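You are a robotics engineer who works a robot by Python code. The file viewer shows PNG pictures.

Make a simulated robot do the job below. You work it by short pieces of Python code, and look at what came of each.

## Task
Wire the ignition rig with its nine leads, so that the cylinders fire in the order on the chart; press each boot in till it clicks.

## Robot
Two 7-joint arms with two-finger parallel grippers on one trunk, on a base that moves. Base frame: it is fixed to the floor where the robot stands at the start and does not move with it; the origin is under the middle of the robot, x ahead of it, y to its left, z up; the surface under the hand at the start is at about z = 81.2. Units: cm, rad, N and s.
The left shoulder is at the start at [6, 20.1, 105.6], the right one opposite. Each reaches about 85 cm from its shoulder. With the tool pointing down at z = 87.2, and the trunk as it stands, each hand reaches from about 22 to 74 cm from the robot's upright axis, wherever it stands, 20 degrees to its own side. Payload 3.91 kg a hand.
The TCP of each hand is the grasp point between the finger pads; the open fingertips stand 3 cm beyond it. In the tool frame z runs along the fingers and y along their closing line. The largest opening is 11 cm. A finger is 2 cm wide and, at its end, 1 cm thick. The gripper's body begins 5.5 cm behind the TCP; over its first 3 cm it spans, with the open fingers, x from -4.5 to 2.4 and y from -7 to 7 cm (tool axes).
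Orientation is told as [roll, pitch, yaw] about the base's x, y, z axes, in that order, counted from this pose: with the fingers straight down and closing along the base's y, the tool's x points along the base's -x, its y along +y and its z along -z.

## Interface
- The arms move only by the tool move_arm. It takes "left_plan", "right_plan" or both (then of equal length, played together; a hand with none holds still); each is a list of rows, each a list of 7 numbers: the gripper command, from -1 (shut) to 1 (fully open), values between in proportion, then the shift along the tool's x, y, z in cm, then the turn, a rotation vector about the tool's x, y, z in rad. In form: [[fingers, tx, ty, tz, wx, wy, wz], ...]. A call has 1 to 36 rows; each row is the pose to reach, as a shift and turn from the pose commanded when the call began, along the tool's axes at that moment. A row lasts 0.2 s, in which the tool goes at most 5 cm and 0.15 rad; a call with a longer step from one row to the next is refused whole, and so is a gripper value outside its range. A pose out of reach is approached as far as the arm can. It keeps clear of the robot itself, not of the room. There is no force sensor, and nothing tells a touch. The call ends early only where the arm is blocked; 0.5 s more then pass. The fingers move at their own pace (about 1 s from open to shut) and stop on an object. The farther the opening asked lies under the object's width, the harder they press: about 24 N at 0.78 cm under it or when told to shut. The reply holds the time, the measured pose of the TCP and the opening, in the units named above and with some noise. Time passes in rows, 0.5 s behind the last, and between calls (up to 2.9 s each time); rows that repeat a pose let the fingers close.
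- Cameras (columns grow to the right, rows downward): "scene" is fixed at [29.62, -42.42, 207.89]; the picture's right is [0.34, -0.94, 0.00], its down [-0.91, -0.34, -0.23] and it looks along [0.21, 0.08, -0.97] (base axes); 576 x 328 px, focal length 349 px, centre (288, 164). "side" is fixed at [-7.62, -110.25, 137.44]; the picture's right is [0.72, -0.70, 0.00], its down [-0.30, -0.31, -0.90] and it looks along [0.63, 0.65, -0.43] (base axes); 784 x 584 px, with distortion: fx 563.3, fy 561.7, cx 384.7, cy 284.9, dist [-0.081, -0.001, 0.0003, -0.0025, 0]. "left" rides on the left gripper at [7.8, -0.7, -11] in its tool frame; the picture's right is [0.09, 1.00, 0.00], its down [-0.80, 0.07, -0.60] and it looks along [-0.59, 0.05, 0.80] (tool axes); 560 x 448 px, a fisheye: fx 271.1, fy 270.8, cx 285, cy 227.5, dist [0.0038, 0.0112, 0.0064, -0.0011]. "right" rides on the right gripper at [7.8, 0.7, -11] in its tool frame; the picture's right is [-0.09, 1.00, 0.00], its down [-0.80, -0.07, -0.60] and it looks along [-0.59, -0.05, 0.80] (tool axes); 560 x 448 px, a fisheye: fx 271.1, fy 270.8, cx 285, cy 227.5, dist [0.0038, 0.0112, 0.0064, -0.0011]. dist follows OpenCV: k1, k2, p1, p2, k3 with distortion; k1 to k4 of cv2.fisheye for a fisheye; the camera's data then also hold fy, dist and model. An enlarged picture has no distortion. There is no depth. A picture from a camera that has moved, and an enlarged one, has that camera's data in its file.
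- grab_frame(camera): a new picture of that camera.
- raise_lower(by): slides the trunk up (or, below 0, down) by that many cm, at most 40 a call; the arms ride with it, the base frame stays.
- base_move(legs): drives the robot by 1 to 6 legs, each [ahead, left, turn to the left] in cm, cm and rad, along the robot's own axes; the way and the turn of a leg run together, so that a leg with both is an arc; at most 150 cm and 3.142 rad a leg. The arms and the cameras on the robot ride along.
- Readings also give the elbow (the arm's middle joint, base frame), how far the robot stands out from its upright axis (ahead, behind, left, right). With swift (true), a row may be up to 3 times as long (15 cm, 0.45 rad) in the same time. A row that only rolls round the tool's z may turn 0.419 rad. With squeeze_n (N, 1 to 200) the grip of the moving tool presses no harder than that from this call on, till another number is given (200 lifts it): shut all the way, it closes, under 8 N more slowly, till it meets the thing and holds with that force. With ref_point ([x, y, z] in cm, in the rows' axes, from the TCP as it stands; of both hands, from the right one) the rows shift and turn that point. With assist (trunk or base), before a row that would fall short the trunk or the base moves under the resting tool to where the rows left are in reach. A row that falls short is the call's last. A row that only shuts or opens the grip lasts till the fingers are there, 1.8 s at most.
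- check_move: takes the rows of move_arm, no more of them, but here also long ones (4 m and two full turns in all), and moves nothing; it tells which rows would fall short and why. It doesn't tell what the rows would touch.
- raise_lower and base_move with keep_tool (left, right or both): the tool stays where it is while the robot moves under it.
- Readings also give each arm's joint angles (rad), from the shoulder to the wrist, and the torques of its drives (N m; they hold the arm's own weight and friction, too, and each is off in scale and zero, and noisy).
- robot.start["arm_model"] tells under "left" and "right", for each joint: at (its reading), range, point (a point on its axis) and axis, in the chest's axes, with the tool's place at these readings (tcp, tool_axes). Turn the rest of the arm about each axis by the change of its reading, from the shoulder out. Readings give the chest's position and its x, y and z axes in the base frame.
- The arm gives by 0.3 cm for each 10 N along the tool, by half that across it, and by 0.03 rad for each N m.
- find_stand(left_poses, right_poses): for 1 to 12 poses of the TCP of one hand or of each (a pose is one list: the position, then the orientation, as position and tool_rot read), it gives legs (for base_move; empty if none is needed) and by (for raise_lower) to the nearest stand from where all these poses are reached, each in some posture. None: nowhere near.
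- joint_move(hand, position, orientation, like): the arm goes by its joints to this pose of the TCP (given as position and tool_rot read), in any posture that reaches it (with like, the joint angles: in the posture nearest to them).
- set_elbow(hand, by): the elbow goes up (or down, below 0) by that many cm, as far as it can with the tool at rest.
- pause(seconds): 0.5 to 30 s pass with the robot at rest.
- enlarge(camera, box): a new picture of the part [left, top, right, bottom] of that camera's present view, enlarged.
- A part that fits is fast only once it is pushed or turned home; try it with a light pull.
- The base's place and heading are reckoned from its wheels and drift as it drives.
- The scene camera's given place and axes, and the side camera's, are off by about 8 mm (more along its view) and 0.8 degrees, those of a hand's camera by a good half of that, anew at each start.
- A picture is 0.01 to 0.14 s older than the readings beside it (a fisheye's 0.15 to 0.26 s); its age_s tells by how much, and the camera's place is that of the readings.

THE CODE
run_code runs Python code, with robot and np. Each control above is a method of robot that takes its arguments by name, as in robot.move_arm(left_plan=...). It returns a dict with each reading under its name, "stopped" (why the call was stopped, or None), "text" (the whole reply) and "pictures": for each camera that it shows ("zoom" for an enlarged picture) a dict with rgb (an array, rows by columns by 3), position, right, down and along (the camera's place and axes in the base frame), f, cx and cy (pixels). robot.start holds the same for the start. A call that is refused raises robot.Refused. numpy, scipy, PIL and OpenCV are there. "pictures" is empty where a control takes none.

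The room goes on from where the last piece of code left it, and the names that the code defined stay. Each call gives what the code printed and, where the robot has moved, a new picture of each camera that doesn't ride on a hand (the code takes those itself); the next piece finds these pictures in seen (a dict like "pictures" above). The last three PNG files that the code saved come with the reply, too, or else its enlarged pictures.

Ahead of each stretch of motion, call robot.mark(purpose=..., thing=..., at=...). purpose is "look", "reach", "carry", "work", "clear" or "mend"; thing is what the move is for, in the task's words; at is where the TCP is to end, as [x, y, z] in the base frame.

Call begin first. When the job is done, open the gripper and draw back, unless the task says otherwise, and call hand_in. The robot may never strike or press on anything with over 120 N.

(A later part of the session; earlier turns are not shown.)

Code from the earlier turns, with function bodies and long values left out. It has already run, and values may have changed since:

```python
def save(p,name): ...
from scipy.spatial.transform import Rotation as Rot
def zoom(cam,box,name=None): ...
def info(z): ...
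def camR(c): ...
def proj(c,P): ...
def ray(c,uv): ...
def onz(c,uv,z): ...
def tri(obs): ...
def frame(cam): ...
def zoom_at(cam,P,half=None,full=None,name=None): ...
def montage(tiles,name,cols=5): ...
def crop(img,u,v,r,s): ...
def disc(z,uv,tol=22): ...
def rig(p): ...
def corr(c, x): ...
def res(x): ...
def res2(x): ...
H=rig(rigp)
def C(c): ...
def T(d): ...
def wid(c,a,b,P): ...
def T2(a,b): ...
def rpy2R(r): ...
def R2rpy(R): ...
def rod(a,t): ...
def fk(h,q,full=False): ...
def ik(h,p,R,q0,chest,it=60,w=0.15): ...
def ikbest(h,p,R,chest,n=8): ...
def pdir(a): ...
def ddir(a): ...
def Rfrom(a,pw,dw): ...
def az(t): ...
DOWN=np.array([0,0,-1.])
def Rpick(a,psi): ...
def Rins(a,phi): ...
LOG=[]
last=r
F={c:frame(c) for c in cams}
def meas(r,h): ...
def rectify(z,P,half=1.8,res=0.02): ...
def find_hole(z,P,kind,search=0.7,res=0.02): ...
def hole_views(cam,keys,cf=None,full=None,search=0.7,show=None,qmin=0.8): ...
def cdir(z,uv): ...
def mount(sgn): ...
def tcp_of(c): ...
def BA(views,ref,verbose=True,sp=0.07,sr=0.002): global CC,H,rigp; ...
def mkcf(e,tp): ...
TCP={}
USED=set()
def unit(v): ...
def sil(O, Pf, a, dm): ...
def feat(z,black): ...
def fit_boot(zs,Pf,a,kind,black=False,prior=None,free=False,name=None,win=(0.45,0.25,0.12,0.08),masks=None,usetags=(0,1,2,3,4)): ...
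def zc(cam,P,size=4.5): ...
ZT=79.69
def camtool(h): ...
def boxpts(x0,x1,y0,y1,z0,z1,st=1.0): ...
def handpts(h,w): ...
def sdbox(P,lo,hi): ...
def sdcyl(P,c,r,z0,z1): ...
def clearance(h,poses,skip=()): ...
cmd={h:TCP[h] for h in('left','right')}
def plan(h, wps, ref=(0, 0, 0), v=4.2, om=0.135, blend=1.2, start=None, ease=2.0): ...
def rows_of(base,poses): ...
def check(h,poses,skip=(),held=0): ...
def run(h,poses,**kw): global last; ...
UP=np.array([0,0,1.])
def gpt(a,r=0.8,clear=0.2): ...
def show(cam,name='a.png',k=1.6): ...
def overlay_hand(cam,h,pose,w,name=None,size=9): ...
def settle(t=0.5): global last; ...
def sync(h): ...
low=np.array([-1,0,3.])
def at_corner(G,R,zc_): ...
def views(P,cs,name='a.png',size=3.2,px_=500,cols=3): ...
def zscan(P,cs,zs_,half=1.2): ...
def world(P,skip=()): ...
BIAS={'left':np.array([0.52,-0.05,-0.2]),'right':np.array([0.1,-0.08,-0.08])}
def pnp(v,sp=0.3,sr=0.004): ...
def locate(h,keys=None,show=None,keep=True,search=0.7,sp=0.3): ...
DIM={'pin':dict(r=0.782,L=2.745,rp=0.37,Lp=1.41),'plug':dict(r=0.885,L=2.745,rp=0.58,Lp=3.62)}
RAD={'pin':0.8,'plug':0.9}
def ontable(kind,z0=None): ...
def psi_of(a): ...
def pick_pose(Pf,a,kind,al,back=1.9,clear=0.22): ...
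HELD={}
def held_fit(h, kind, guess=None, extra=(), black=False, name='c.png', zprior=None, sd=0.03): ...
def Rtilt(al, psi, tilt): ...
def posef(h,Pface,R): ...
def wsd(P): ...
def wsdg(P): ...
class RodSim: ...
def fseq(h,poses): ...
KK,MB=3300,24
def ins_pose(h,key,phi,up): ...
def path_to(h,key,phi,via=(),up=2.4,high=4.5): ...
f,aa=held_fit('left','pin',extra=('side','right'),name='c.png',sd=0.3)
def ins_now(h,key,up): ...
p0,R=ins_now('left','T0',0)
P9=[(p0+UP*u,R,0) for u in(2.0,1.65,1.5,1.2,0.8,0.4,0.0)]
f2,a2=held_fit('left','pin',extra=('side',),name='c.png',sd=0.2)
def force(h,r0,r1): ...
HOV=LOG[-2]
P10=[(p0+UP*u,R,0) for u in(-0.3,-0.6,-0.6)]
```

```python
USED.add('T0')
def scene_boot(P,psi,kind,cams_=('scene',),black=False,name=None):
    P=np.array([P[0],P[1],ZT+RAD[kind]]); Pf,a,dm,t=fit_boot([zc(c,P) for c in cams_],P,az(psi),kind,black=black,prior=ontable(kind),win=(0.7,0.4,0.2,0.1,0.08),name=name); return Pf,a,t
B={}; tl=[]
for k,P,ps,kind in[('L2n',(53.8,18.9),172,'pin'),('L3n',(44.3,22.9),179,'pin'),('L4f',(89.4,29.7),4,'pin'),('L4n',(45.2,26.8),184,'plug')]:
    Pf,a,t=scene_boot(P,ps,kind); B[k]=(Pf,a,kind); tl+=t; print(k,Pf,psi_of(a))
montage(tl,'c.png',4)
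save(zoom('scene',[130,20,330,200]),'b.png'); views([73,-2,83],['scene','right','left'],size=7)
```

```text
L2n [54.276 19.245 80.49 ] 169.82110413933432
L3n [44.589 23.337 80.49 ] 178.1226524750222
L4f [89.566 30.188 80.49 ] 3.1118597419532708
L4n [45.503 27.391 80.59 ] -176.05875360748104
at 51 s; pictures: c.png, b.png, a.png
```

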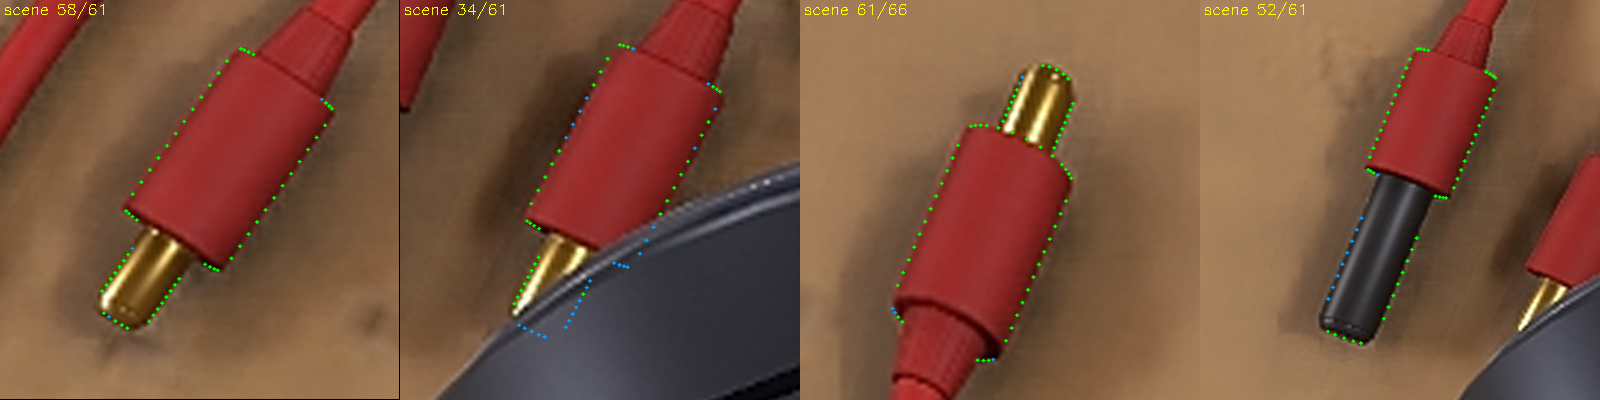

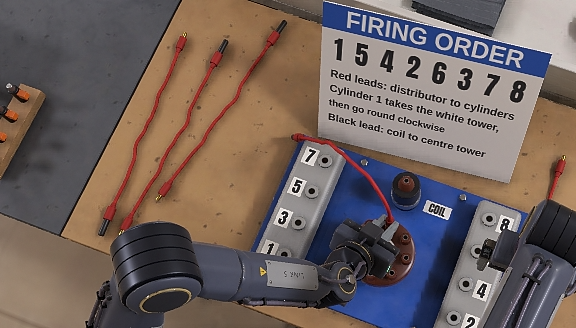

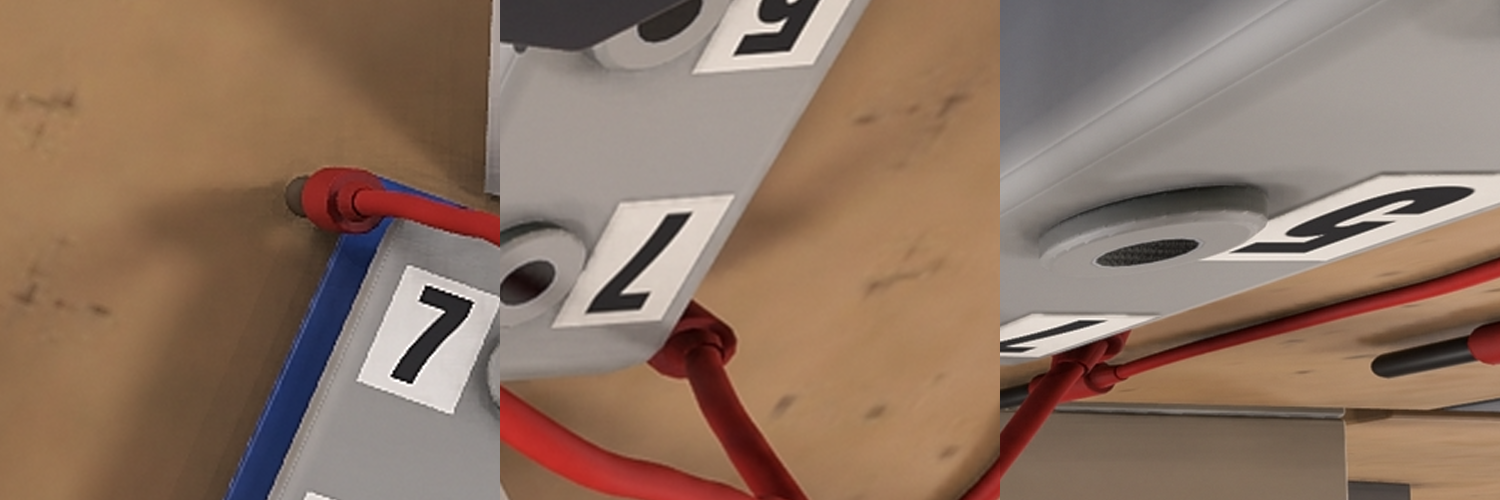

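```python
def release(h,key,w=3.2,back=5.5):
    # from the pull pose: unload, open, draw back along the fingers
    f=HELD[h][0]; R=cmd[h][1]; p=H[key]-R@f; return [(p+UP*0.05,R,0),(p+UP*0.05,R,w)],(p-R[:,2]*back+UP*0.5,R,w)
Pf,a,kind=B['L2n']; pp,Rp=pick_pose(Pf,a,kind,45)
rel,bk=release('left','T0')
Rm=Rtilt(45,169,45)
P=rel+plan('left',[bk,(np.array([53,-6,99]),Rm,3.2),(pp+UP*7,Rp,3.2),(pp+UP*2.2,Rp,3.2,0.7)],start=rel[-1],ref=low)
check('left',P)
robot.mark(purpose='clear',thing='red lead (distributor boot)',at=list(map(float,bk[0])))
```

```text
rows 21 clear {('finger', 'T0'): (0.47, 0), ('finger', 'bootT0'): (-0.87, 0), ('finger', 'T45'): (0.6, 1), ('finger', 'T315'): (0.52, 1)}
every row is in reach
at 51 s; pictures: scene, side
```

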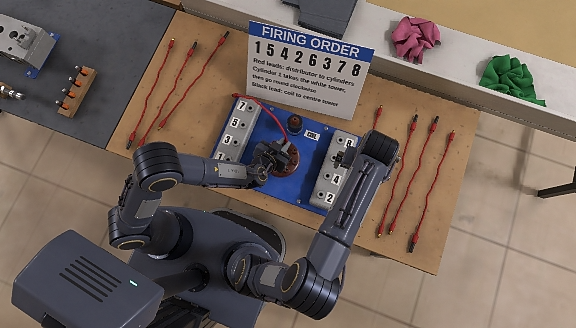

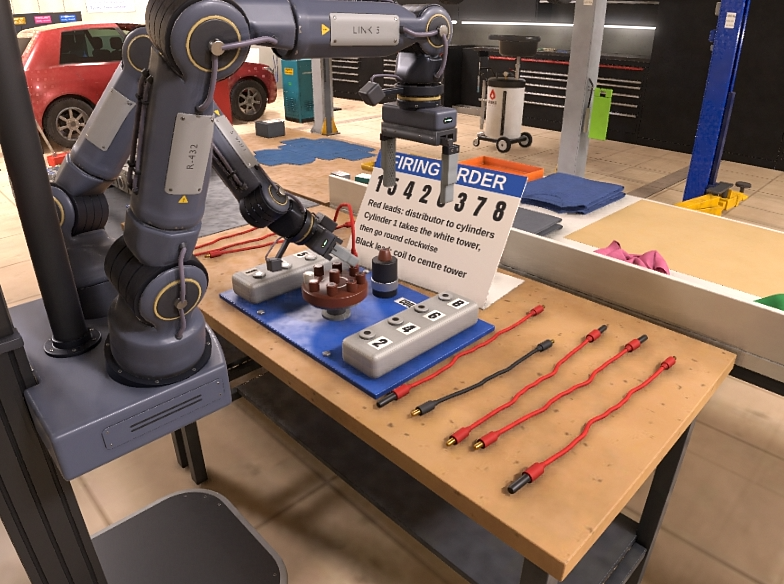

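```python
def clear_from(h,key,thing,w=3.2,back=5.5):
    rel,bk=release(h,key,w,back); robot.mark(purpose='clear',thing=thing,at=list(map(float,bk[0])))
    run(h,rel+plan(h,[bk],start=rel[-1],blend=0.6)); USED.add(key)
clear_from('left','T0','red lead (distributor boot)')
P=plan('left',[(np.array([53,-6,99]),Rm,3.2),(pp+UP*7,Rp,3.2),(pp+UP*2.2,Rp,3.2,0.7)],ref=low)
robot.mark(purpose='reach',thing='red lead (distributor boot)',at=list(map(float,pp)))
run('left',P); settle()
def pick_measure(h,Pk,ak,kind,black=False,sz=0.15,name='c.png'):
    # boot seen by the hand camera; the known table height and the boot's size both tell the hand's height
    locate(h); z=zc(h,Pk,4); z0=ZT+RAD[kind]
    P1,a1,dm,t=fit_boot([z],Pk,ak,kind,black=black,prior=ontable(kind),win=(0.9,0.5,0.25,0.12,0.08))
    P2,a2,dm,t=fit_boot([z],P1,a1,kind,black=black,prior=lambda P,a:np.array([a[2]/0.005]),win=(0.15,0.08,0.06),name=name)
    print('on table',P1,'%.1f'%psi_of(a1),'by size',P2,'known',Pk); return P1,a1,P2
P1,a1,P2=pick_measure('left',Pf,a,'pin')
ims=[overlay_hand('side','left',TCP['left'],last['left_width'],size=4),overlay_hand('scene','left',TCP['left'],last['left_width'],size=4)]
montage([crop(ims[0],392,330,130,2.15),crop(ims[1],288,180,100,2.8)],'a.png')
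```

```text
t 53.1 stopped None pos [ 55.35 -27.79  97.82] err [-0.141  0.241  0.304] [-0.003 -0.002 -0.005] w 3.24 q [-0.983, 0.752, -0.098, 2.007, -1.749, 0.651, 2.183]
t 57.5 stopped None pos [57.72 18.82 85.01] err [0.181 0.161 0.075] [-0.003 -0.004 -0.   ] w 3.24 q [0.248, 1.058, -0.052, 1.105, -0.529, 1.682, -0.185]
left holes  | rms 0.0 corr [-0.024 -0.112 -0.218  0.     0.     0.   ] vs cmd [ 0.052  0.134 -0.162] [-0.004 -0.003 -0.001]
on table [53.567 19.299 80.492] 169.5 by size [53.581 19.295 80.533] known [54.276 19.245 80.49 ]
at 58 s; pictures: scene, side, c.png, a.png
```

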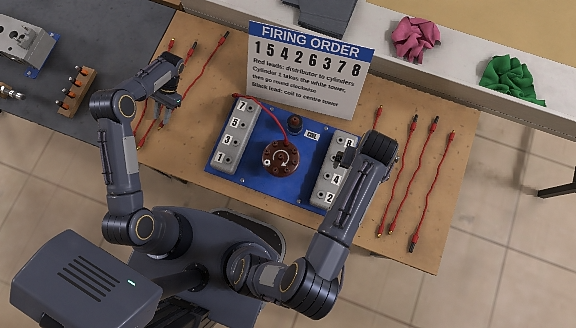

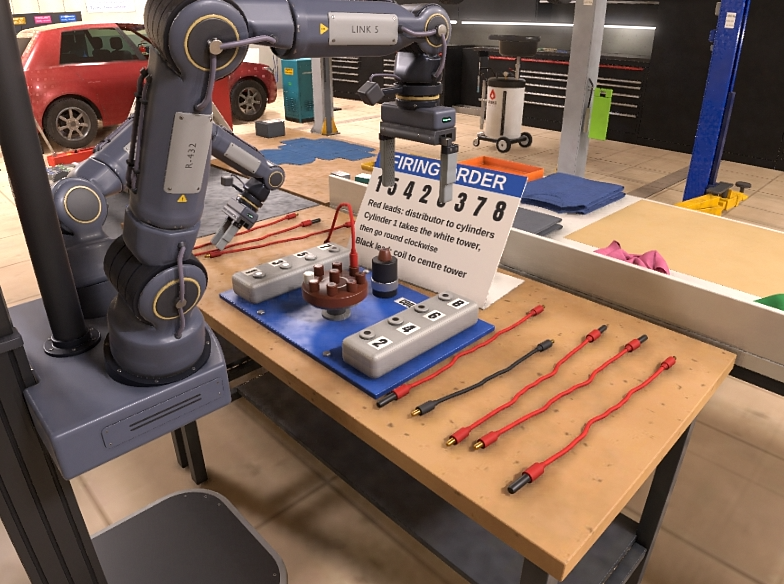

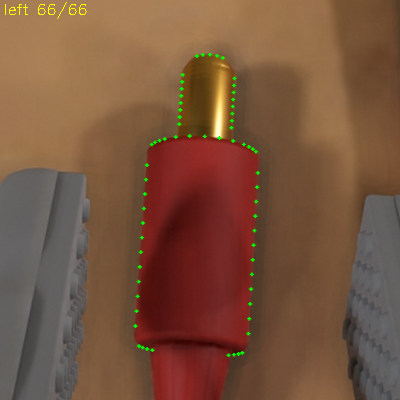

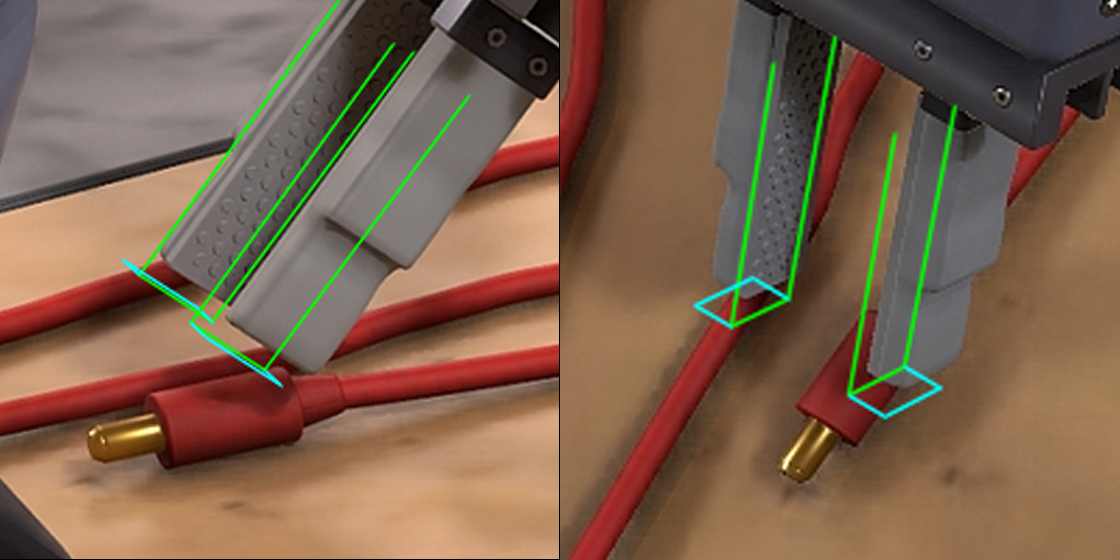

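```python
def shift_tcp(h,off):
    TCP[h]=(TCP[h][0]+off,TCP[h][1]); BIAS[h]=BIAS[h]+off; sync(h)
def grip(h,Pf,a,kind,al,thing,w=2.6,back=1.9,clear=0.17,black=False):
    pp,Rp=pick_pose(Pf,a,kind,al,back,clear); p0=cmd[h][0]; d=p0-pp; dz=d[2]
    P=[(pp+UP*dz*0.6+d*[.25,.25,0],Rp,w),(pp+UP*dz*0.22,Rp,w),(pp,Rp,w),(pp,Rp,0)]
    print(clearance(h,P[:3])); robot.mark(purpose='reach',thing=thing,at=list(map(float,pp))); run(h,P)
    HELD[h]=(Rp.T@(Pf-pp),Rp.T@a,kind)
    F[h]=frame(h); locate(h,keys=[]); f,aa=held_fit(h,kind,sd=0.1,black=black); HELD[h]=(f,Rp.T@a,kind)
off=Pf-(P1+P2)/2; shift_tcp('left',off)
grip('left',Pf,a1,'pin',45,'red lead (distributor boot)'); print(last['left_joint torques'])
show('left')
# model: where the plug end lands
seq0=[(Pf,a1)]
for nm,Fv,tl_ in[('a',[47,8,101],55),('b',[44,4,101],55),('c',[46,8,104],55),('d',[43,8,100],40)]:
    Rv=Rtilt(45,168,tl_); via=[(cmd['left'][0]+UP*3+[-1,0,0],cmd['left'][1],0),(posef('left',Fv,Rv),Rv,0)]
    P=path_to('left','T45',175,via,up=2.2); sq=seq0+fseq('left',P); s_=RodSim(Pf,a1,az(-11.5),k=KK,mb=MB).go(sq); print(nm,len(P),s_.boot(),s_.X[-1])
```

```text
{('finger', 'table'): (0.17, 2)}
t 59.9 stopped None pos [56.71 18.79 82.87] err [-0.825  0.151  0.182] [-0.001 -0.002 -0.002] w 1.43 q [0.258, 1.082, -0.059, 1.136, -0.538, 1.627, -0.171]
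left holes  | rms 0.0 corr [ 0.678 -0.164 -0.24   0.     0.     0.   ] vs cmd [-0.086 -0.095 -0.127] [-0.002  0.001 -0.002]
held face [0.887 0.001 3.604] axis [ 0.701 -0.002  0.713] alpha 44.5 d [ 0.097  0.001 -0.293]
[-10.15, -11.74, 2.4, -2.03, 0.45, 0.6, -0.09]
a 21 (array([75.961, -0.287, 82.469]), 59, 47) [77.096  1.601 80.12 ]
b 20 (array([74.784,  0.331, 82.476]), 62, 47) [75.828  2.259 80.118]
c 21 (array([74.034,  0.74 , 82.474]), 63, 47) [75.023  2.7   80.119]
d 20 (array([76.045, -0.353, 82.471]), 59, 47) [77.185  1.528 80.119]
at 60 s; pictures: scene, side, c.png, a.png
```

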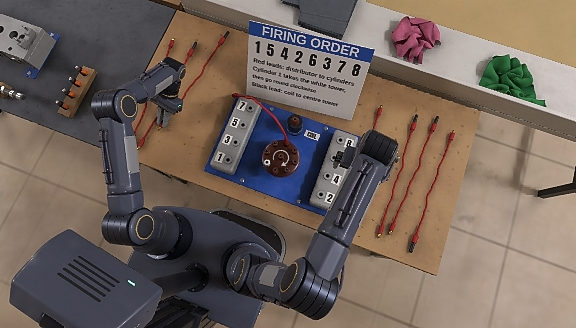

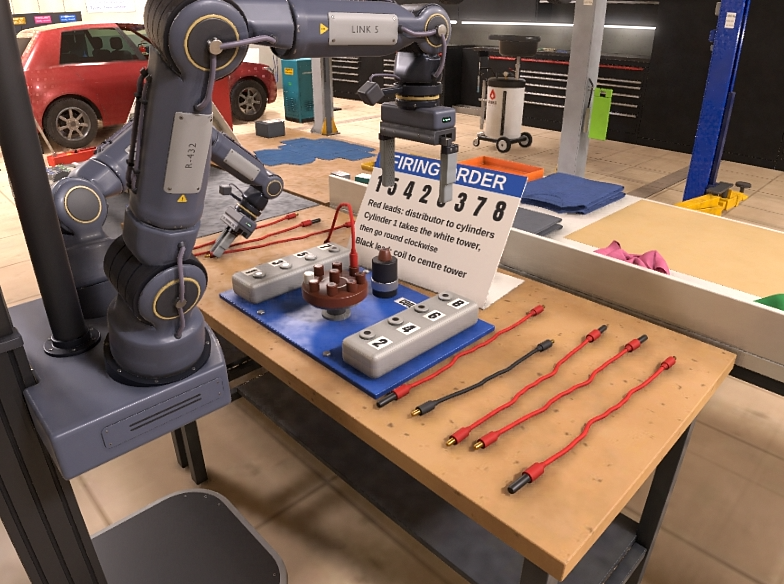

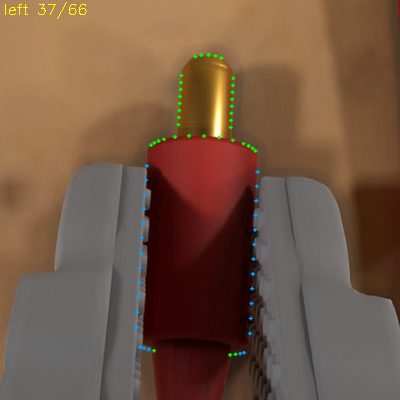

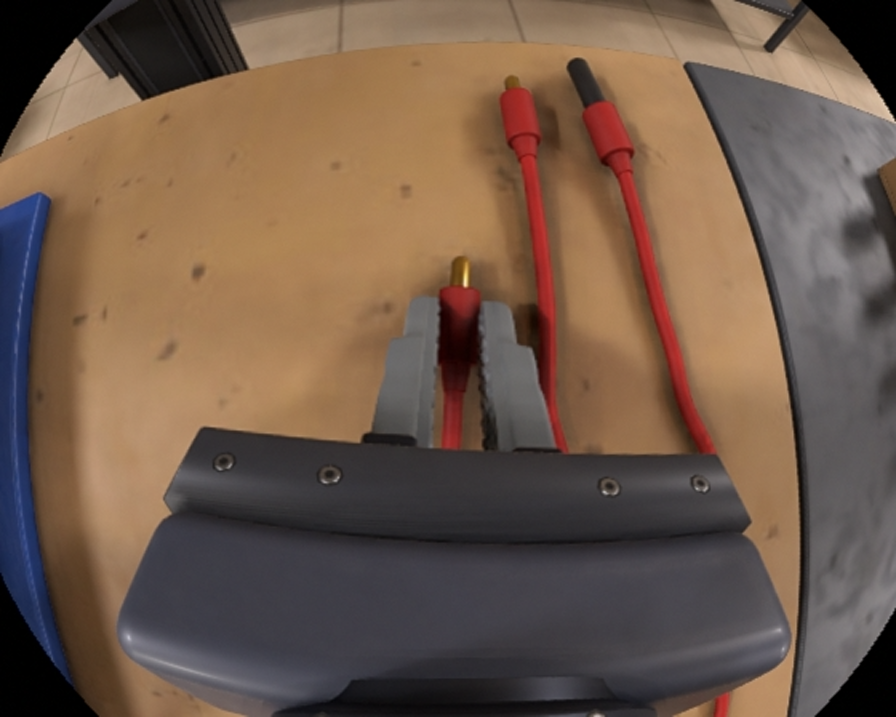

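```python
HELD['left']=(np.array([0.76,0,3.88]),pdir(45),'pin'); Pf0,a0=Pf.copy(),a1.copy()
for nm,Fv,tl_,ph in[('e',[47,8,109],70,168),('f',[47,4,108],80,168),('g',[47,6,112],70,168),('h',[44,3,106],80,160)]:
    Rv=Rtilt(45,ph,tl_); via=[(cmd['left'][0]+UP*3+[-1,0,0],cmd['left'][1],0),(posef('left',Fv,Rv),Rv,0)]
    P=path_to('left','T45',175,via,up=2.2); sq=[(Pf0,a0)]+fseq('left',P); s_=RodSim(Pf0,a0,az(-11.5),k=KK,mb=MB).go(sq); print(nm,len(P),s_.boot(),s_.X[-1],ikbest('left',via[1][0],Rv,np.array([12.5,-17.7,105.6]),4)[1:])
```

```text
e 23 (array([67.634, -1.771, 83.046]), 74, 71) [67.928 -0.75  80.006] (np.float64(-0.5758210438210378), array([-0.968, -0.451, -0.576,  2.077, -0.674,  1.196,  0.289]))
f 23 (array([67.315, -3.366, 83.14 ]), 74, 78) [67.498 -2.745 79.985] (np.float64(-0.3969370913375525), array([-0.998, -0.518, -0.477,  2.256, -0.809,  1.029,  0.529]))
g 23 (array([68.718, -3.462, 83.124]), 71, 77) [68.961 -2.768 79.989] (np.float64(-0.6491150369080576), array([-0.991, -0.41 , -0.5  ,  2.004, -0.634,  1.272,  0.337]))
h 23 (array([64.518, -0.612, 83.009]), 81, 68) [64.695  0.556 80.013] (np.float64(-0.3003956472853657), array([-1.   , -0.629, -0.457,  2.353, -0.77 ,  1.029,  0.41 ]))
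at 60 s; pictures: none, as the robot has not moved
```

```python
for nm,Fv,tl_,ph in[('i',[44,8,106],70,165),('j',[43,6,105],70,165),('k',[44,10,107],70,165),('l',[45,6,106],75,165)]:
    Rv=Rtilt(45,ph,tl_); via=[(cmd['left'][0]+UP*3+[-1,0,0],cmd['left'][1],0),(posef('left',Fv,Rv),Rv,0)]
    P=path_to('left','T45',175,via,up=2.2); sq=[(Pf0,a0)]+fseq('left',P); s_=RodSim(Pf0,a0,az(-11.5),k=KK,mb=MB).go(sq); print(nm,len(P),s_.boot(),s_.X[-1],ikbest('left',via[1][0],Rv,np.array([12.5,-17.7,105.6]),4)[1:])
    check('left',P,held=1.5)
```

```text
i 23 (array([67.325,  3.184, 82.471]), 77, 47) [67.816  5.328 80.119] (np.float64(-0.4396106605097123), array([-0.947, -0.565, -0.554,  2.213, -0.712,  1.184,  0.284]))
rows 23 clear {('finger', 'table'): (1.16, 0)}
every row is in reach
j 23 (array([68.101,  2.991, 82.471]), 76, 47) [68.65   5.12  80.119] (np.float64(-0.37630781525870516), array([-0.963, -0.56 , -0.51 ,  2.277, -0.715,  1.161,  0.374]))
rows 23 clear {('finger', 'table'): (1.13, 0)}
every row is in reach
k 23 (array([65.042,  3.669, 82.463]), 82, 47) [65.366  5.857 80.122] (np.float64(-0.4876310982032641), array([-0.924, -0.595, -0.565,  2.165, -0.707,  1.231,  0.211]))
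rows 23 clear {('finger', 'table'): (1.21, 0)}
every row is in reach
l 23 (array([66.316,  2.007, 82.674]), 79, 54) [66.692  3.866 80.072] (np.float64(-0.3850799137729979), array([-0.972, -0.57 , -0.528,  2.268, -0.758,  1.09 ,  0.376]))
rows 23 clear {('finger', 'table'): (1.17, 0)}
every row is in reach
at 60 s; pictures: scene, side
```

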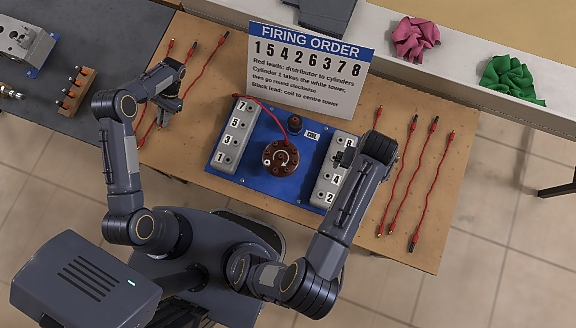

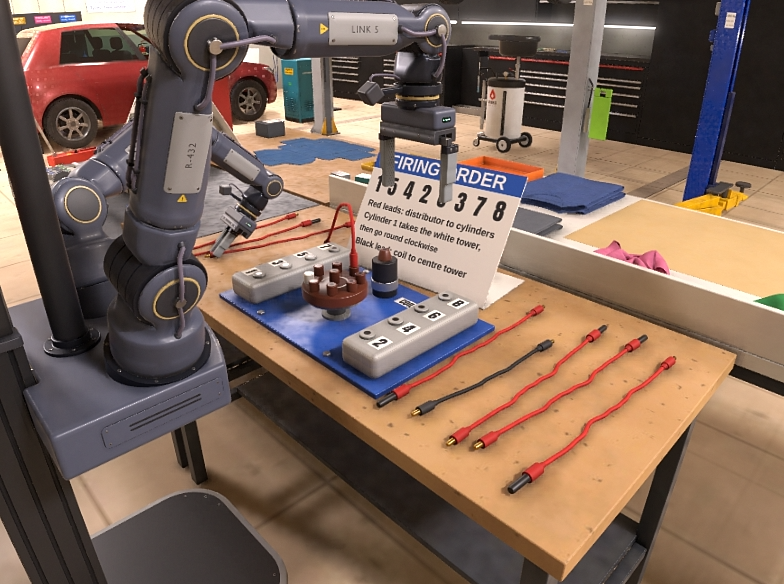

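```python
Rv=Rtilt(45,165,70); via=[(cmd['left'][0]+UP*3+[-1,0,0],cmd['left'][1],0),(posef('left',[44,8,106],Rv),Rv,0)]
P=path_to('left','T45',168,via,up=2.3); print(clearance('left',[(p,R,1.5) for p,R,w in P]))
robot.mark(purpose='carry',thing='red lead (distributor boot)',at=list(map(float,P[-1][0])))
run('left',P); settle(); HOV=last
def hover_measure(h,key,extra,black=False,keys=None,sd=0.2):
    if keys is None:
        keys=sorted([k for k in H if k not in USED],key=lambda k:np.linalg.norm(H[k]-H[key]))[:7]
    locate(h,keys=keys,search=0.9)
    f,aa=held_fit(h,HELD[h][2],extra=extra,name='c.png',sd=sd,black=black); p,R=TCP[h]; Pf=p+R@f; a=R@aa
    print('face',Pf-H[key],'axis',a,'tip',Pf+a*DIM[HELD[h][2]]['Lp']-H[key]); return f,aa
f,aa=hover_measure('left','T45',('side',))
```

```text
{('finger', 'table'): (1.16, 0)}
t 65.1 stopped None pos [ 57.9  -25.28  96.21] err [-0.653 -0.096  0.284] [-0.004  0.008  0.002] w 1.43 q [-0.271, 0.866, 0.648, 1.979, -1.874, 1.005, 1.897]
left holes T45 T90 TC T315 T135 T180 | rms 0.3 corr [ 0.014 -0.059 -0.157 -0.001  0.001 -0.001] vs cmd [-0.448 -0.122  0.034] [0.    0.003 0.001]
held face [0.782 0.015 3.914] axis [ 0.721 -0.001  0.692] alpha 46.2 d [0.022 0.015 0.034]
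face [-0.445 -0.106  2.289] axis [-0.023  0.004 -1.   ] tip [-0.477 -0.101  0.879]
at 66 s; pictures: scene, side, c.png
```

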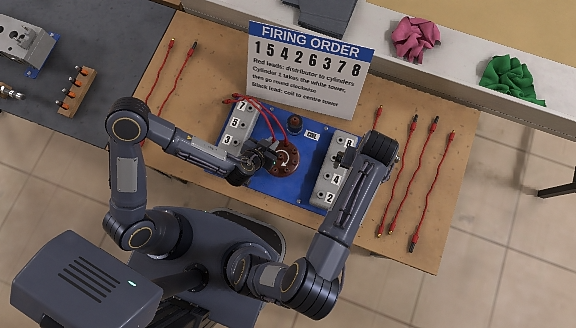

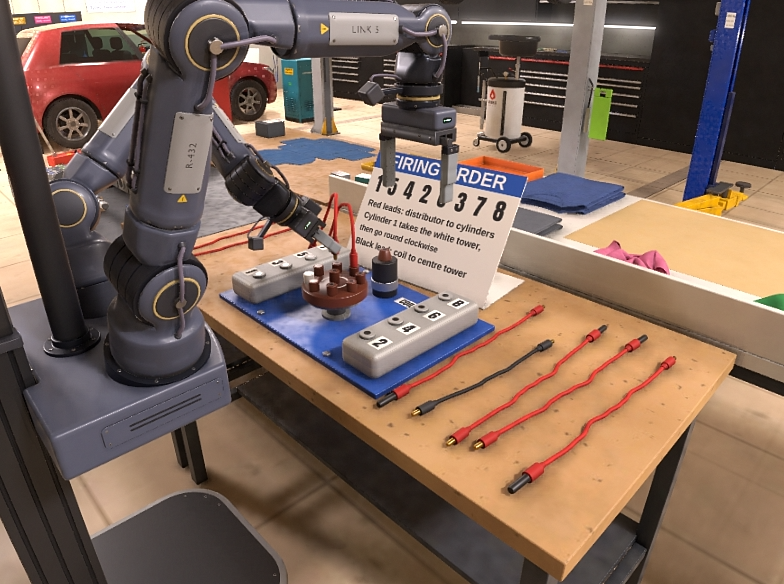

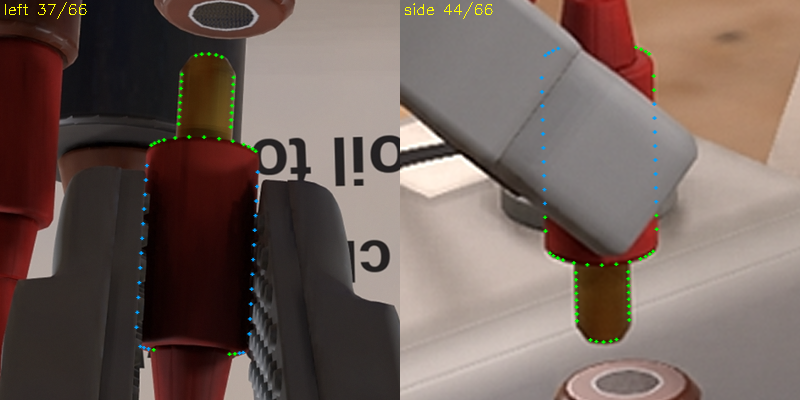

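```python
def seat_gap(h,key,keys=None,sd=0.05,black=False):
    if keys is None: keys=sorted([k for k in H if k not in USED and k!=key],key=lambda k:np.linalg.norm(H[k]-H[key]))[:5]
    v=locate(h,keys=keys,keep=False); d=TCP[h][0]+TCP[h][1]@HELD[h][0]-H[key]; print('  face rel. seat',d,'force',force(h,HOV,last)); return d
def press(h,key,f,aa,thing,over=0.75,cs=None):
    kind=HELD[h][2]; HELD[h]=(f,aa,kind); sync(h); Lp=DIM[kind]['Lp']; p0,R=ins_now(h,key,0)
    us=[Lp+0.5,Lp+0.2,Lp-0.1,Lp-0.5]+([2.3,1.5,0.9] if kind=='plug' else [])+[0.4,-0.1,-over*0.7,-over]
    robot.mark(purpose='work',thing=thing,at=list(map(float,p0))); run(h,[(p0+UP*u,R,0) for u in us]); d=seat_gap(h,key)
    views(H[key]+UP*1.2,cs or [h,'side'],size=2.5,name='a.png'); return d
def pull(h,key,up=0.27,cs=None,ref=0):
    p0,R=ins_now(h,key,0); run(h,[(p0+UP*u,R,0) for u in(-0.1+ref,up+ref)]); d=seat_gap(h,key); views(H[key]+UP*1.2,cs or [h,'side'],size=2.5,name='b.png'); return d
d=press('left','T45',f,aa,'red lead (distributor boot)')
if d[2]<0.1: pull('left','T45')
```

```text
t 67.5 stopped None pos [ 58.36 -25.13  93.85] err [-0.114  0.057  0.98 ] [-0.004 -0.021  0.   ] w 1.43 q [-0.274, 0.932, 0.6, 2.004, -2.028, 1.03, 2.018]
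left holes T90 TC T315 T135 | rms 0.4 corr [ 0.002 -0.036 -0.091  0.001  0.005 -0.002] vs cmd [-0.062  0.032  0.696] [-0.005 -0.013 -0.002]
  face rel. seat [-0.019  0.012 -0.022] force [-0.744  0.515 15.267]
t 68.1 stopped None pos [ 58.27 -25.13  93.87] err [-0.204  0.057 -0.02 ] [-0.    -0.001  0.   ] w 1.43 q [-0.274, 0.923, 0.604, 1.995, -1.993, 1.018, 1.988]
left holes T90 TC T315 T135 | rms 0.6 corr [ 0.115 -0.077 -0.232 -0.003 -0.01  -0.   ] vs cmd [-0.043  0.023 -0.318] [-0.001 -0.007 -0.003]
  face rel. seat [-0.022  0.013 -0.032] force [ 4.829 -2.54  -6.415]
at 68 s; pictures: scene, side, a.png, b.png
```

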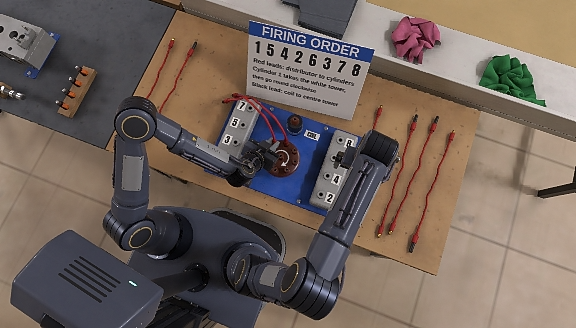

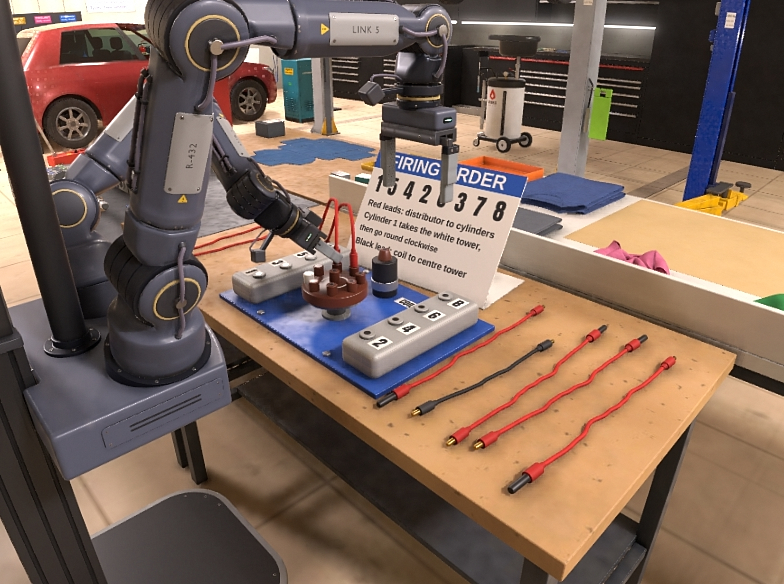

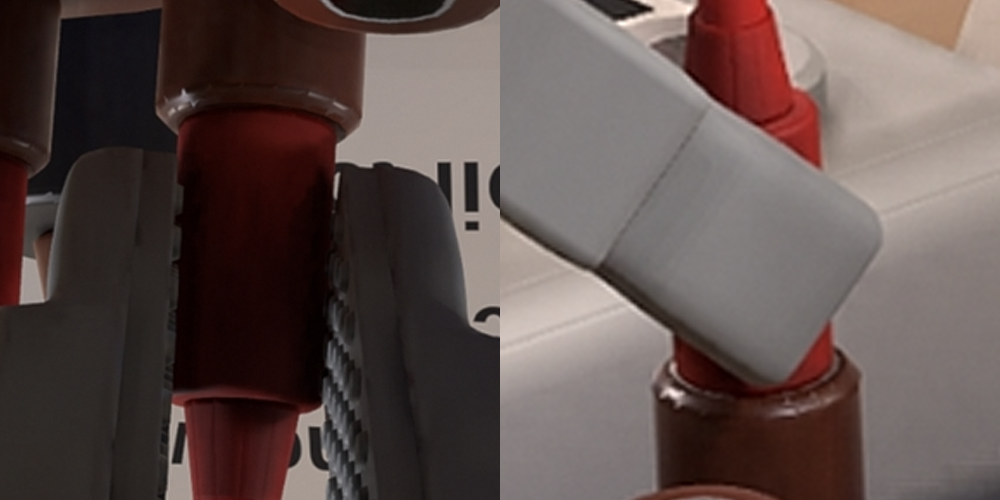

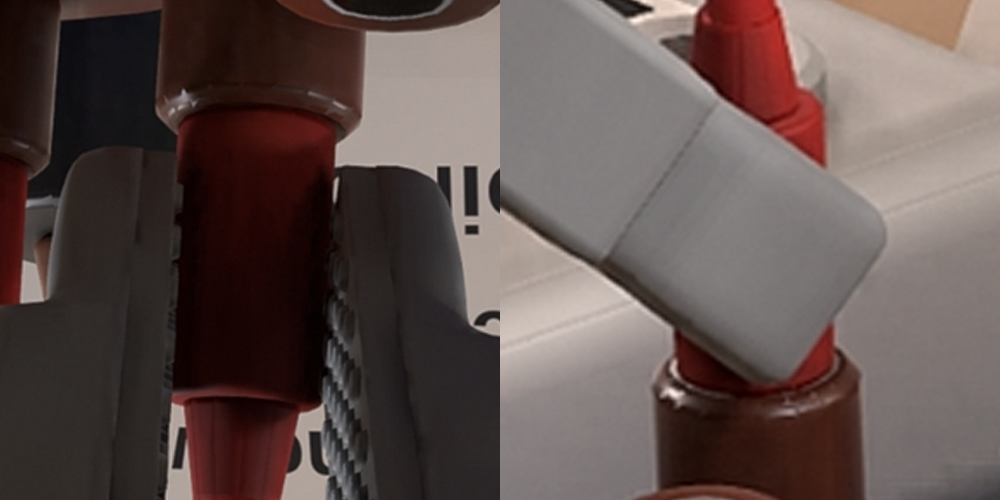

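```python
clear_from('left','T45','red lead (distributor boot)'); F['scene']=frame('scene'); F['side']=frame('side')
save(zoom('scene',[130,20,330,200]),'a.png'); views([70,0,83],['scene','left'],size=9,name='b.png')
tl=[]
for k,P,ps,kind in[('L3n',(44.3,22.9),179,'pin'),('L4n',(45.2,26.8),184,'plug'),('L3f',(88.7,20.9),-3,'plug')]:
    Pf,a,t=scene_boot(P,ps,kind); B[k]=(Pf,a,kind); tl+=t; print(k,Pf,psi_of(a))
montage(tl,'c.png',4)
```

```text
t 70.7 stopped None pos [ 54.14 -23.87  98.18] err [-0.452  0.498  0.252] [0.    0.002 0.001] w 3.26 q [-0.297, 0.768, 0.686, 2.103, -1.838, 1.049, 1.965]
L3n [44.554 23.327 80.49 ] 177.81781598599488
L4n [44.863 26.106 80.59 ] 164.41722613664805
L3f [88.7   21.042 80.59 ] -2.204736821940275
at 71 s; pictures: scene, side, a.png, b.png, c.png
```

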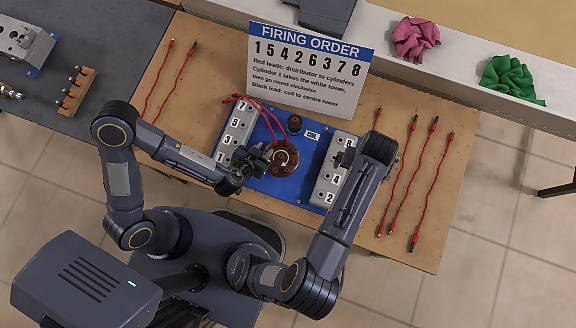

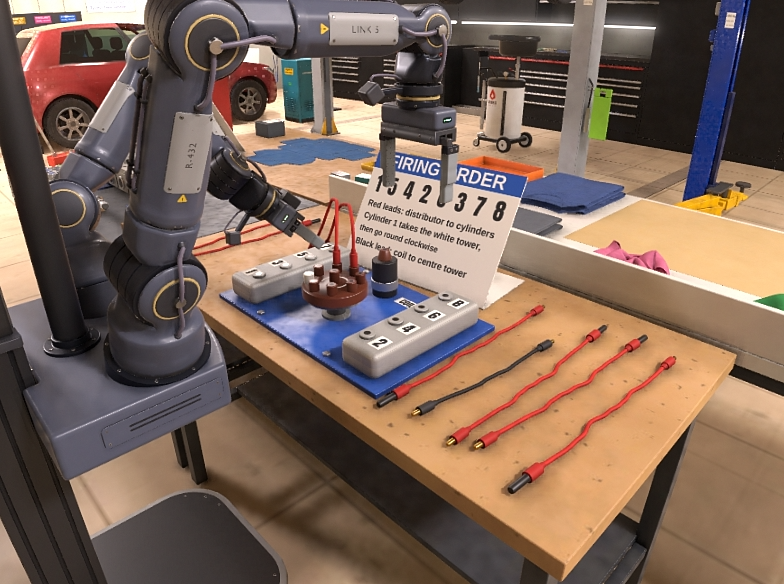

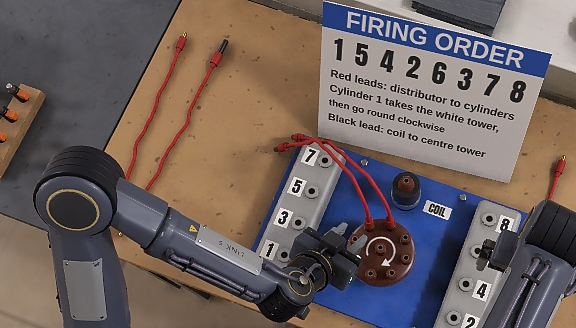

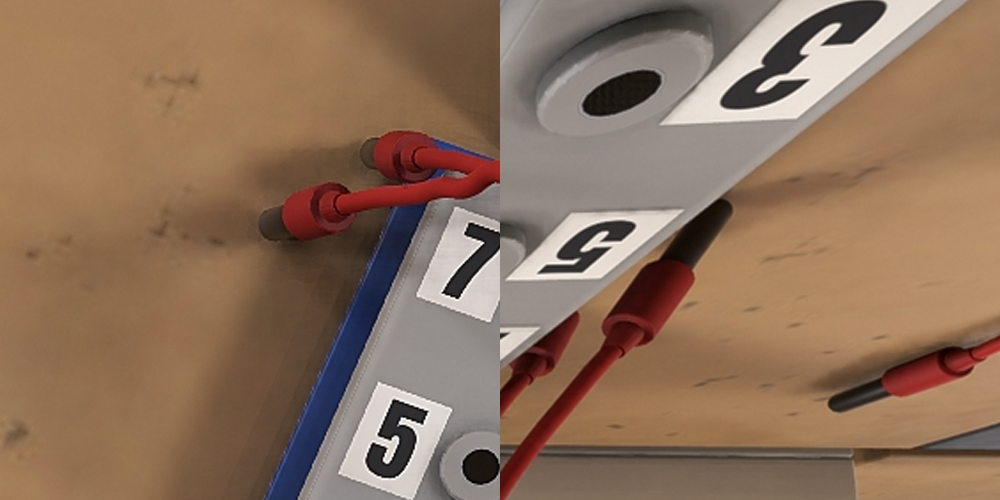

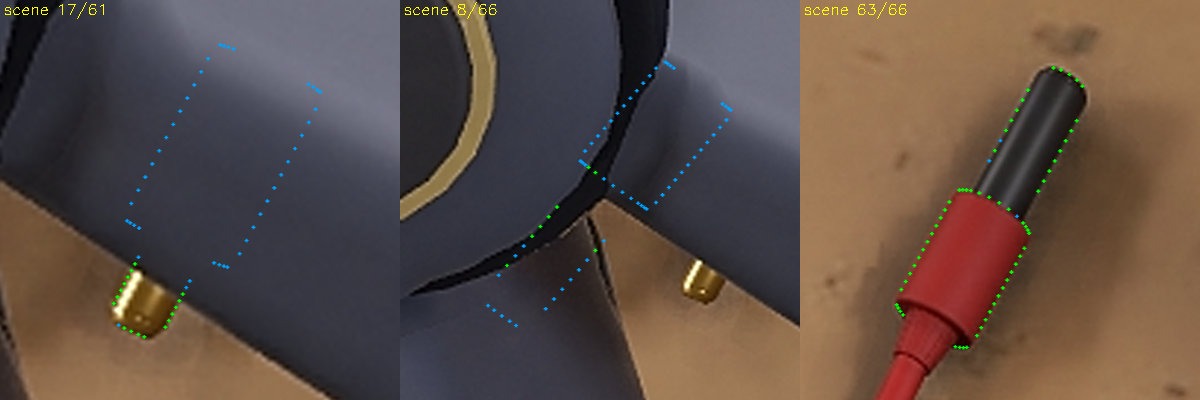

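```python
Pf,a=np.array([44.57,23.33,80.49]),az(178.5); pp,Rp=pick_pose(Pf,a,'pin',45); sync_=None
P=plan('left',[(np.array([49,-2,98]),Rtilt(45,172,45),3.0),(pp+UP*7,Rp,3.0),(pp+UP*2.2,Rp,3.0,0.7)],ref=low); check('left',P)
robot.mark(purpose='reach',thing='red lead (distributor boot)',at=list(map(float,pp)))
run('left',P); settle(); BIAS['left']=np.array([0.6,-0.1,-0.22])
P1,a1,P2=pick_measure('left',Pf,a,'pin'); show('left')
```

```text
rows 17 clear {}
every row is in reach
t 75.1 stopped None pos [47.61 23.65 85.14] err [-0.273  0.407  0.202] [-0.006 -0.    -0.004] w 3.04 q [0.796, 0.92, 0.546, 1.456, -0.878, 1.712, 0.115]
left holes  | rms 0.0 corr [ 0.6  -0.1  -0.22  0.    0.    0.  ] vs cmd [ 0.334  0.284 -0.023] [-0.006  0.004 -0.006]
on table [44.448 23.243 80.494] 177.3 by size [44.46  23.242 80.533] known [44.57 23.33 80.49]
at 76 s; pictures: scene, side, c.png, a.png
```

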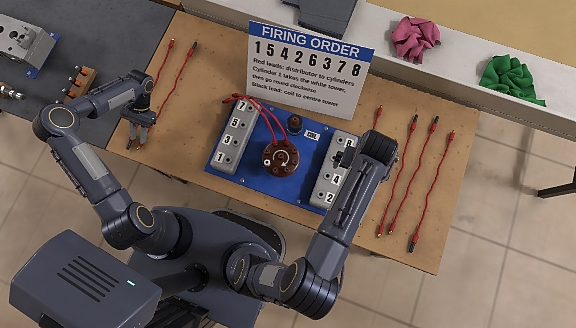

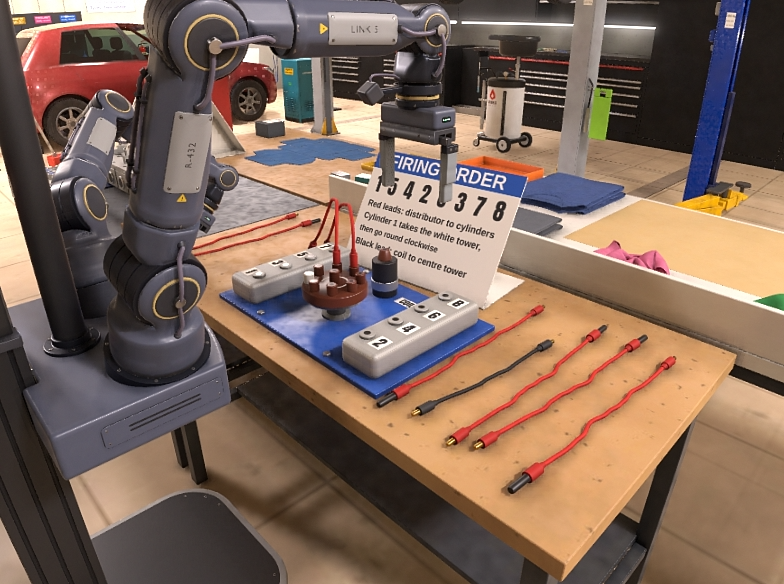

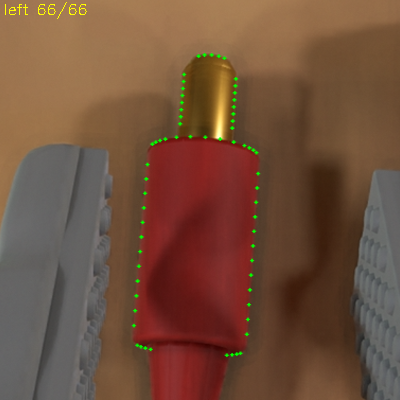

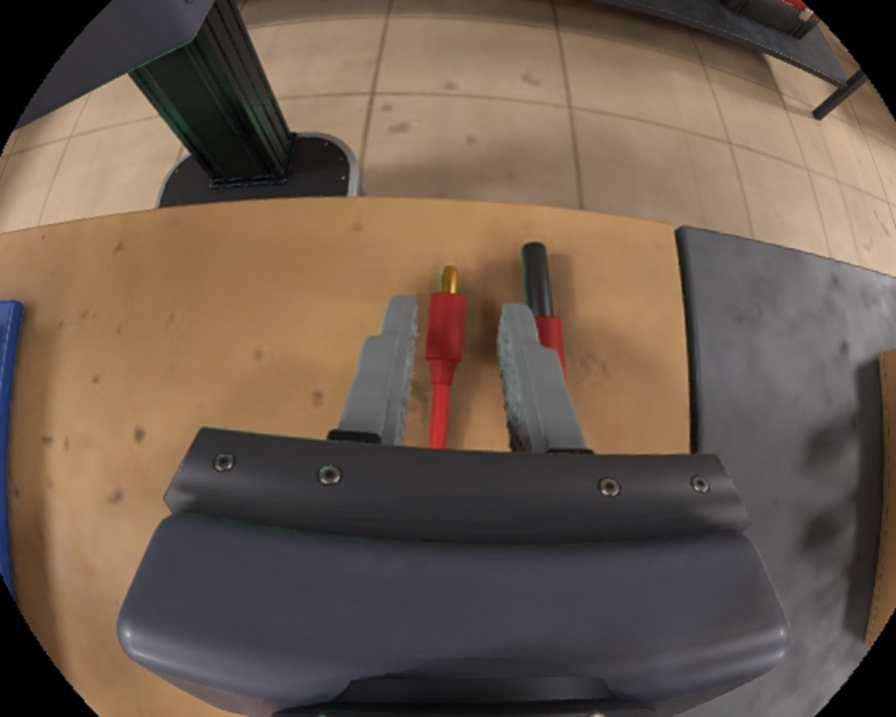

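```python
def grip(h,Pf,a,kind,al,thing,w=2.6,back=1.9,clear=0.17):
    pp,Rp=pick_pose(Pf,a,kind,al,back,clear); p0=cmd[h][0]; d=p0-pp; dz=d[2]
    P=[(pp+UP*dz*0.6+d*[.25,.25,0],Rp,w),(pp+UP*dz*0.22,Rp,w),(pp,Rp,w),(pp,Rp,0)]
    print(clearance(h,P[:3])); robot.mark(purpose='reach',thing=thing,at=list(map(float,pp))); run(h,P)
    HELD[h]=(Rp.T@(Pf-pp),Rp.T@a,kind)
shift_tcp('left',Pf-(P1+P2)/2); grip('left',Pf,a1,'pin',45,'red lead (distributor boot)'); Pf0,a0=Pf.copy(),a1.copy()
for nm,Fv,tl_,ph in[('a',[43,12,106],70,165),('b',[42,16,106],70,165),('c',[42,12,108],70,165),('d',[42,8,106],75,160)]:
    Rv=Rtilt(45,ph,tl_); via=[(cmd['left'][0]+UP*3,cmd['left'][1],0),(posef('left',Fv,Rv),Rv,0)]
    P=path_to('left','T90',160,via,up=2.2); sq=[(Pf0,a0)]+fseq('left',P); s_=RodSim(Pf0,a0,az(-3),k=KK,mb=MB).go(sq); print(nm,len(P),s_.boot(),s_.X[-1],ikbest('left',via[1][0],Rv,np.array([12.5,-17.7,105.6]),4)[1:])
```

```text
{('finger', 'table'): (0.16, 2)}
t 77.3 stopped None pos [47.2  22.97 82.8 ] err [-0.681 -0.205  0.12 ] [-0.    -0.     0.005] w 1.44 q [0.789, 0.958, 0.524, 1.475, -0.901, 1.663, 0.138]
a 23 (array([64.809,  4.474, 82.467]), 75, 47) [65.387  6.601 80.12 ] (np.float64(-0.4688229745786763), array([-0.887, -0.658, -0.587,  2.184, -0.731,  1.243,  0.152]))
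b 24 (array([63.972,  4.723, 82.462]), 76, 47) [64.488  6.873 80.122] (np.float64(-0.5155859324350569), array([-0.824, -0.728, -0.628,  2.137, -0.743,  1.29 ,  0.007]))
c 23 (array([61.458,  5.244, 82.458]), 81, 46) [61.788  7.437 80.123] (np.float64(-0.5062902644309255), array([-0.869, -0.677, -0.511,  2.147, -0.697,  1.322,  0.152]))
d 23 (array([62.957,  4.414, 82.542]), 78, 49) [63.383  6.471 80.101] (np.float64(-0.36775107744243885), array([-0.923, -0.725, -0.49 ,  2.285, -0.72 ,  1.196,  0.21 ]))
at 77 s; pictures: scene, side
```

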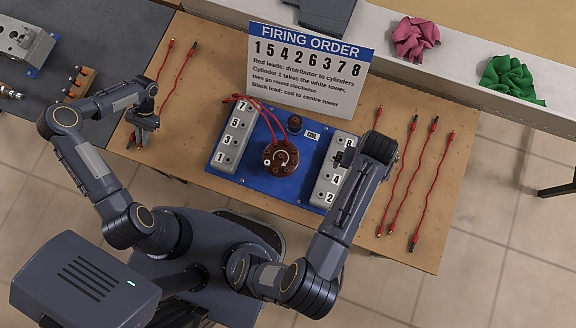

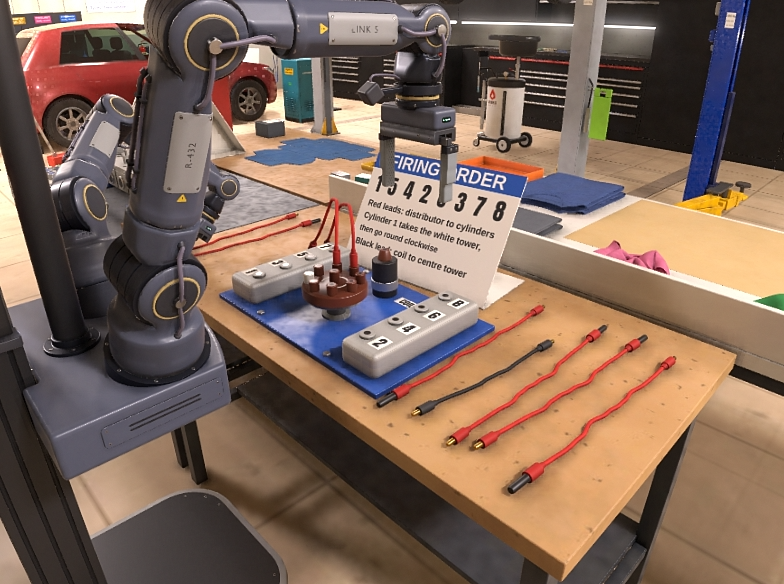

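```python
Rv=Rtilt(45,165,70); via=[(cmd['left'][0]+UP*3,cmd['left'][1],0),(posef('left',[42,12,108],Rv),Rv,0)]
P=path_to('left','T90',160,via,up=2.3); check('left',P,held=1.5)
robot.mark(purpose='carry',thing='red lead (distributor boot)',at=list(map(float,P[-1][0])))
run('left',P); settle(); HOV=last
f,aa=hover_measure('left','T90',('side',))
```

```text
rows 23 clear {('finger', 'table'): (1.21, 0)}
every row is in reach
t 83.0 stopped None pos [ 54.47 -23.75  95.99] err [-0.505 -0.415  0.041] [ 0.005 -0.004  0.002] w 1.44 q [1.847, -0.778, 2.508, 2.142, 0.805, -0.208, -0.394]
left holes T90 T135 TC T315 T225 T270 | rms 0.3 corr [ 0.125 -0.074 -0.2   -0.003  0.001 -0.002] vs cmd [-0.27  -0.459 -0.219] [ 0.005 -0.002  0.   ]
held face [0.85  0.025 4.006] axis [0.719 0.003 0.695] alpha 46.0 d [0.055 0.025 0.114]
face [-0.217 -0.433  1.962] axis [-0.009  0.012 -1.   ] tip [-0.229 -0.416  0.552]
at 84 s; pictures: scene, side, c.png
```

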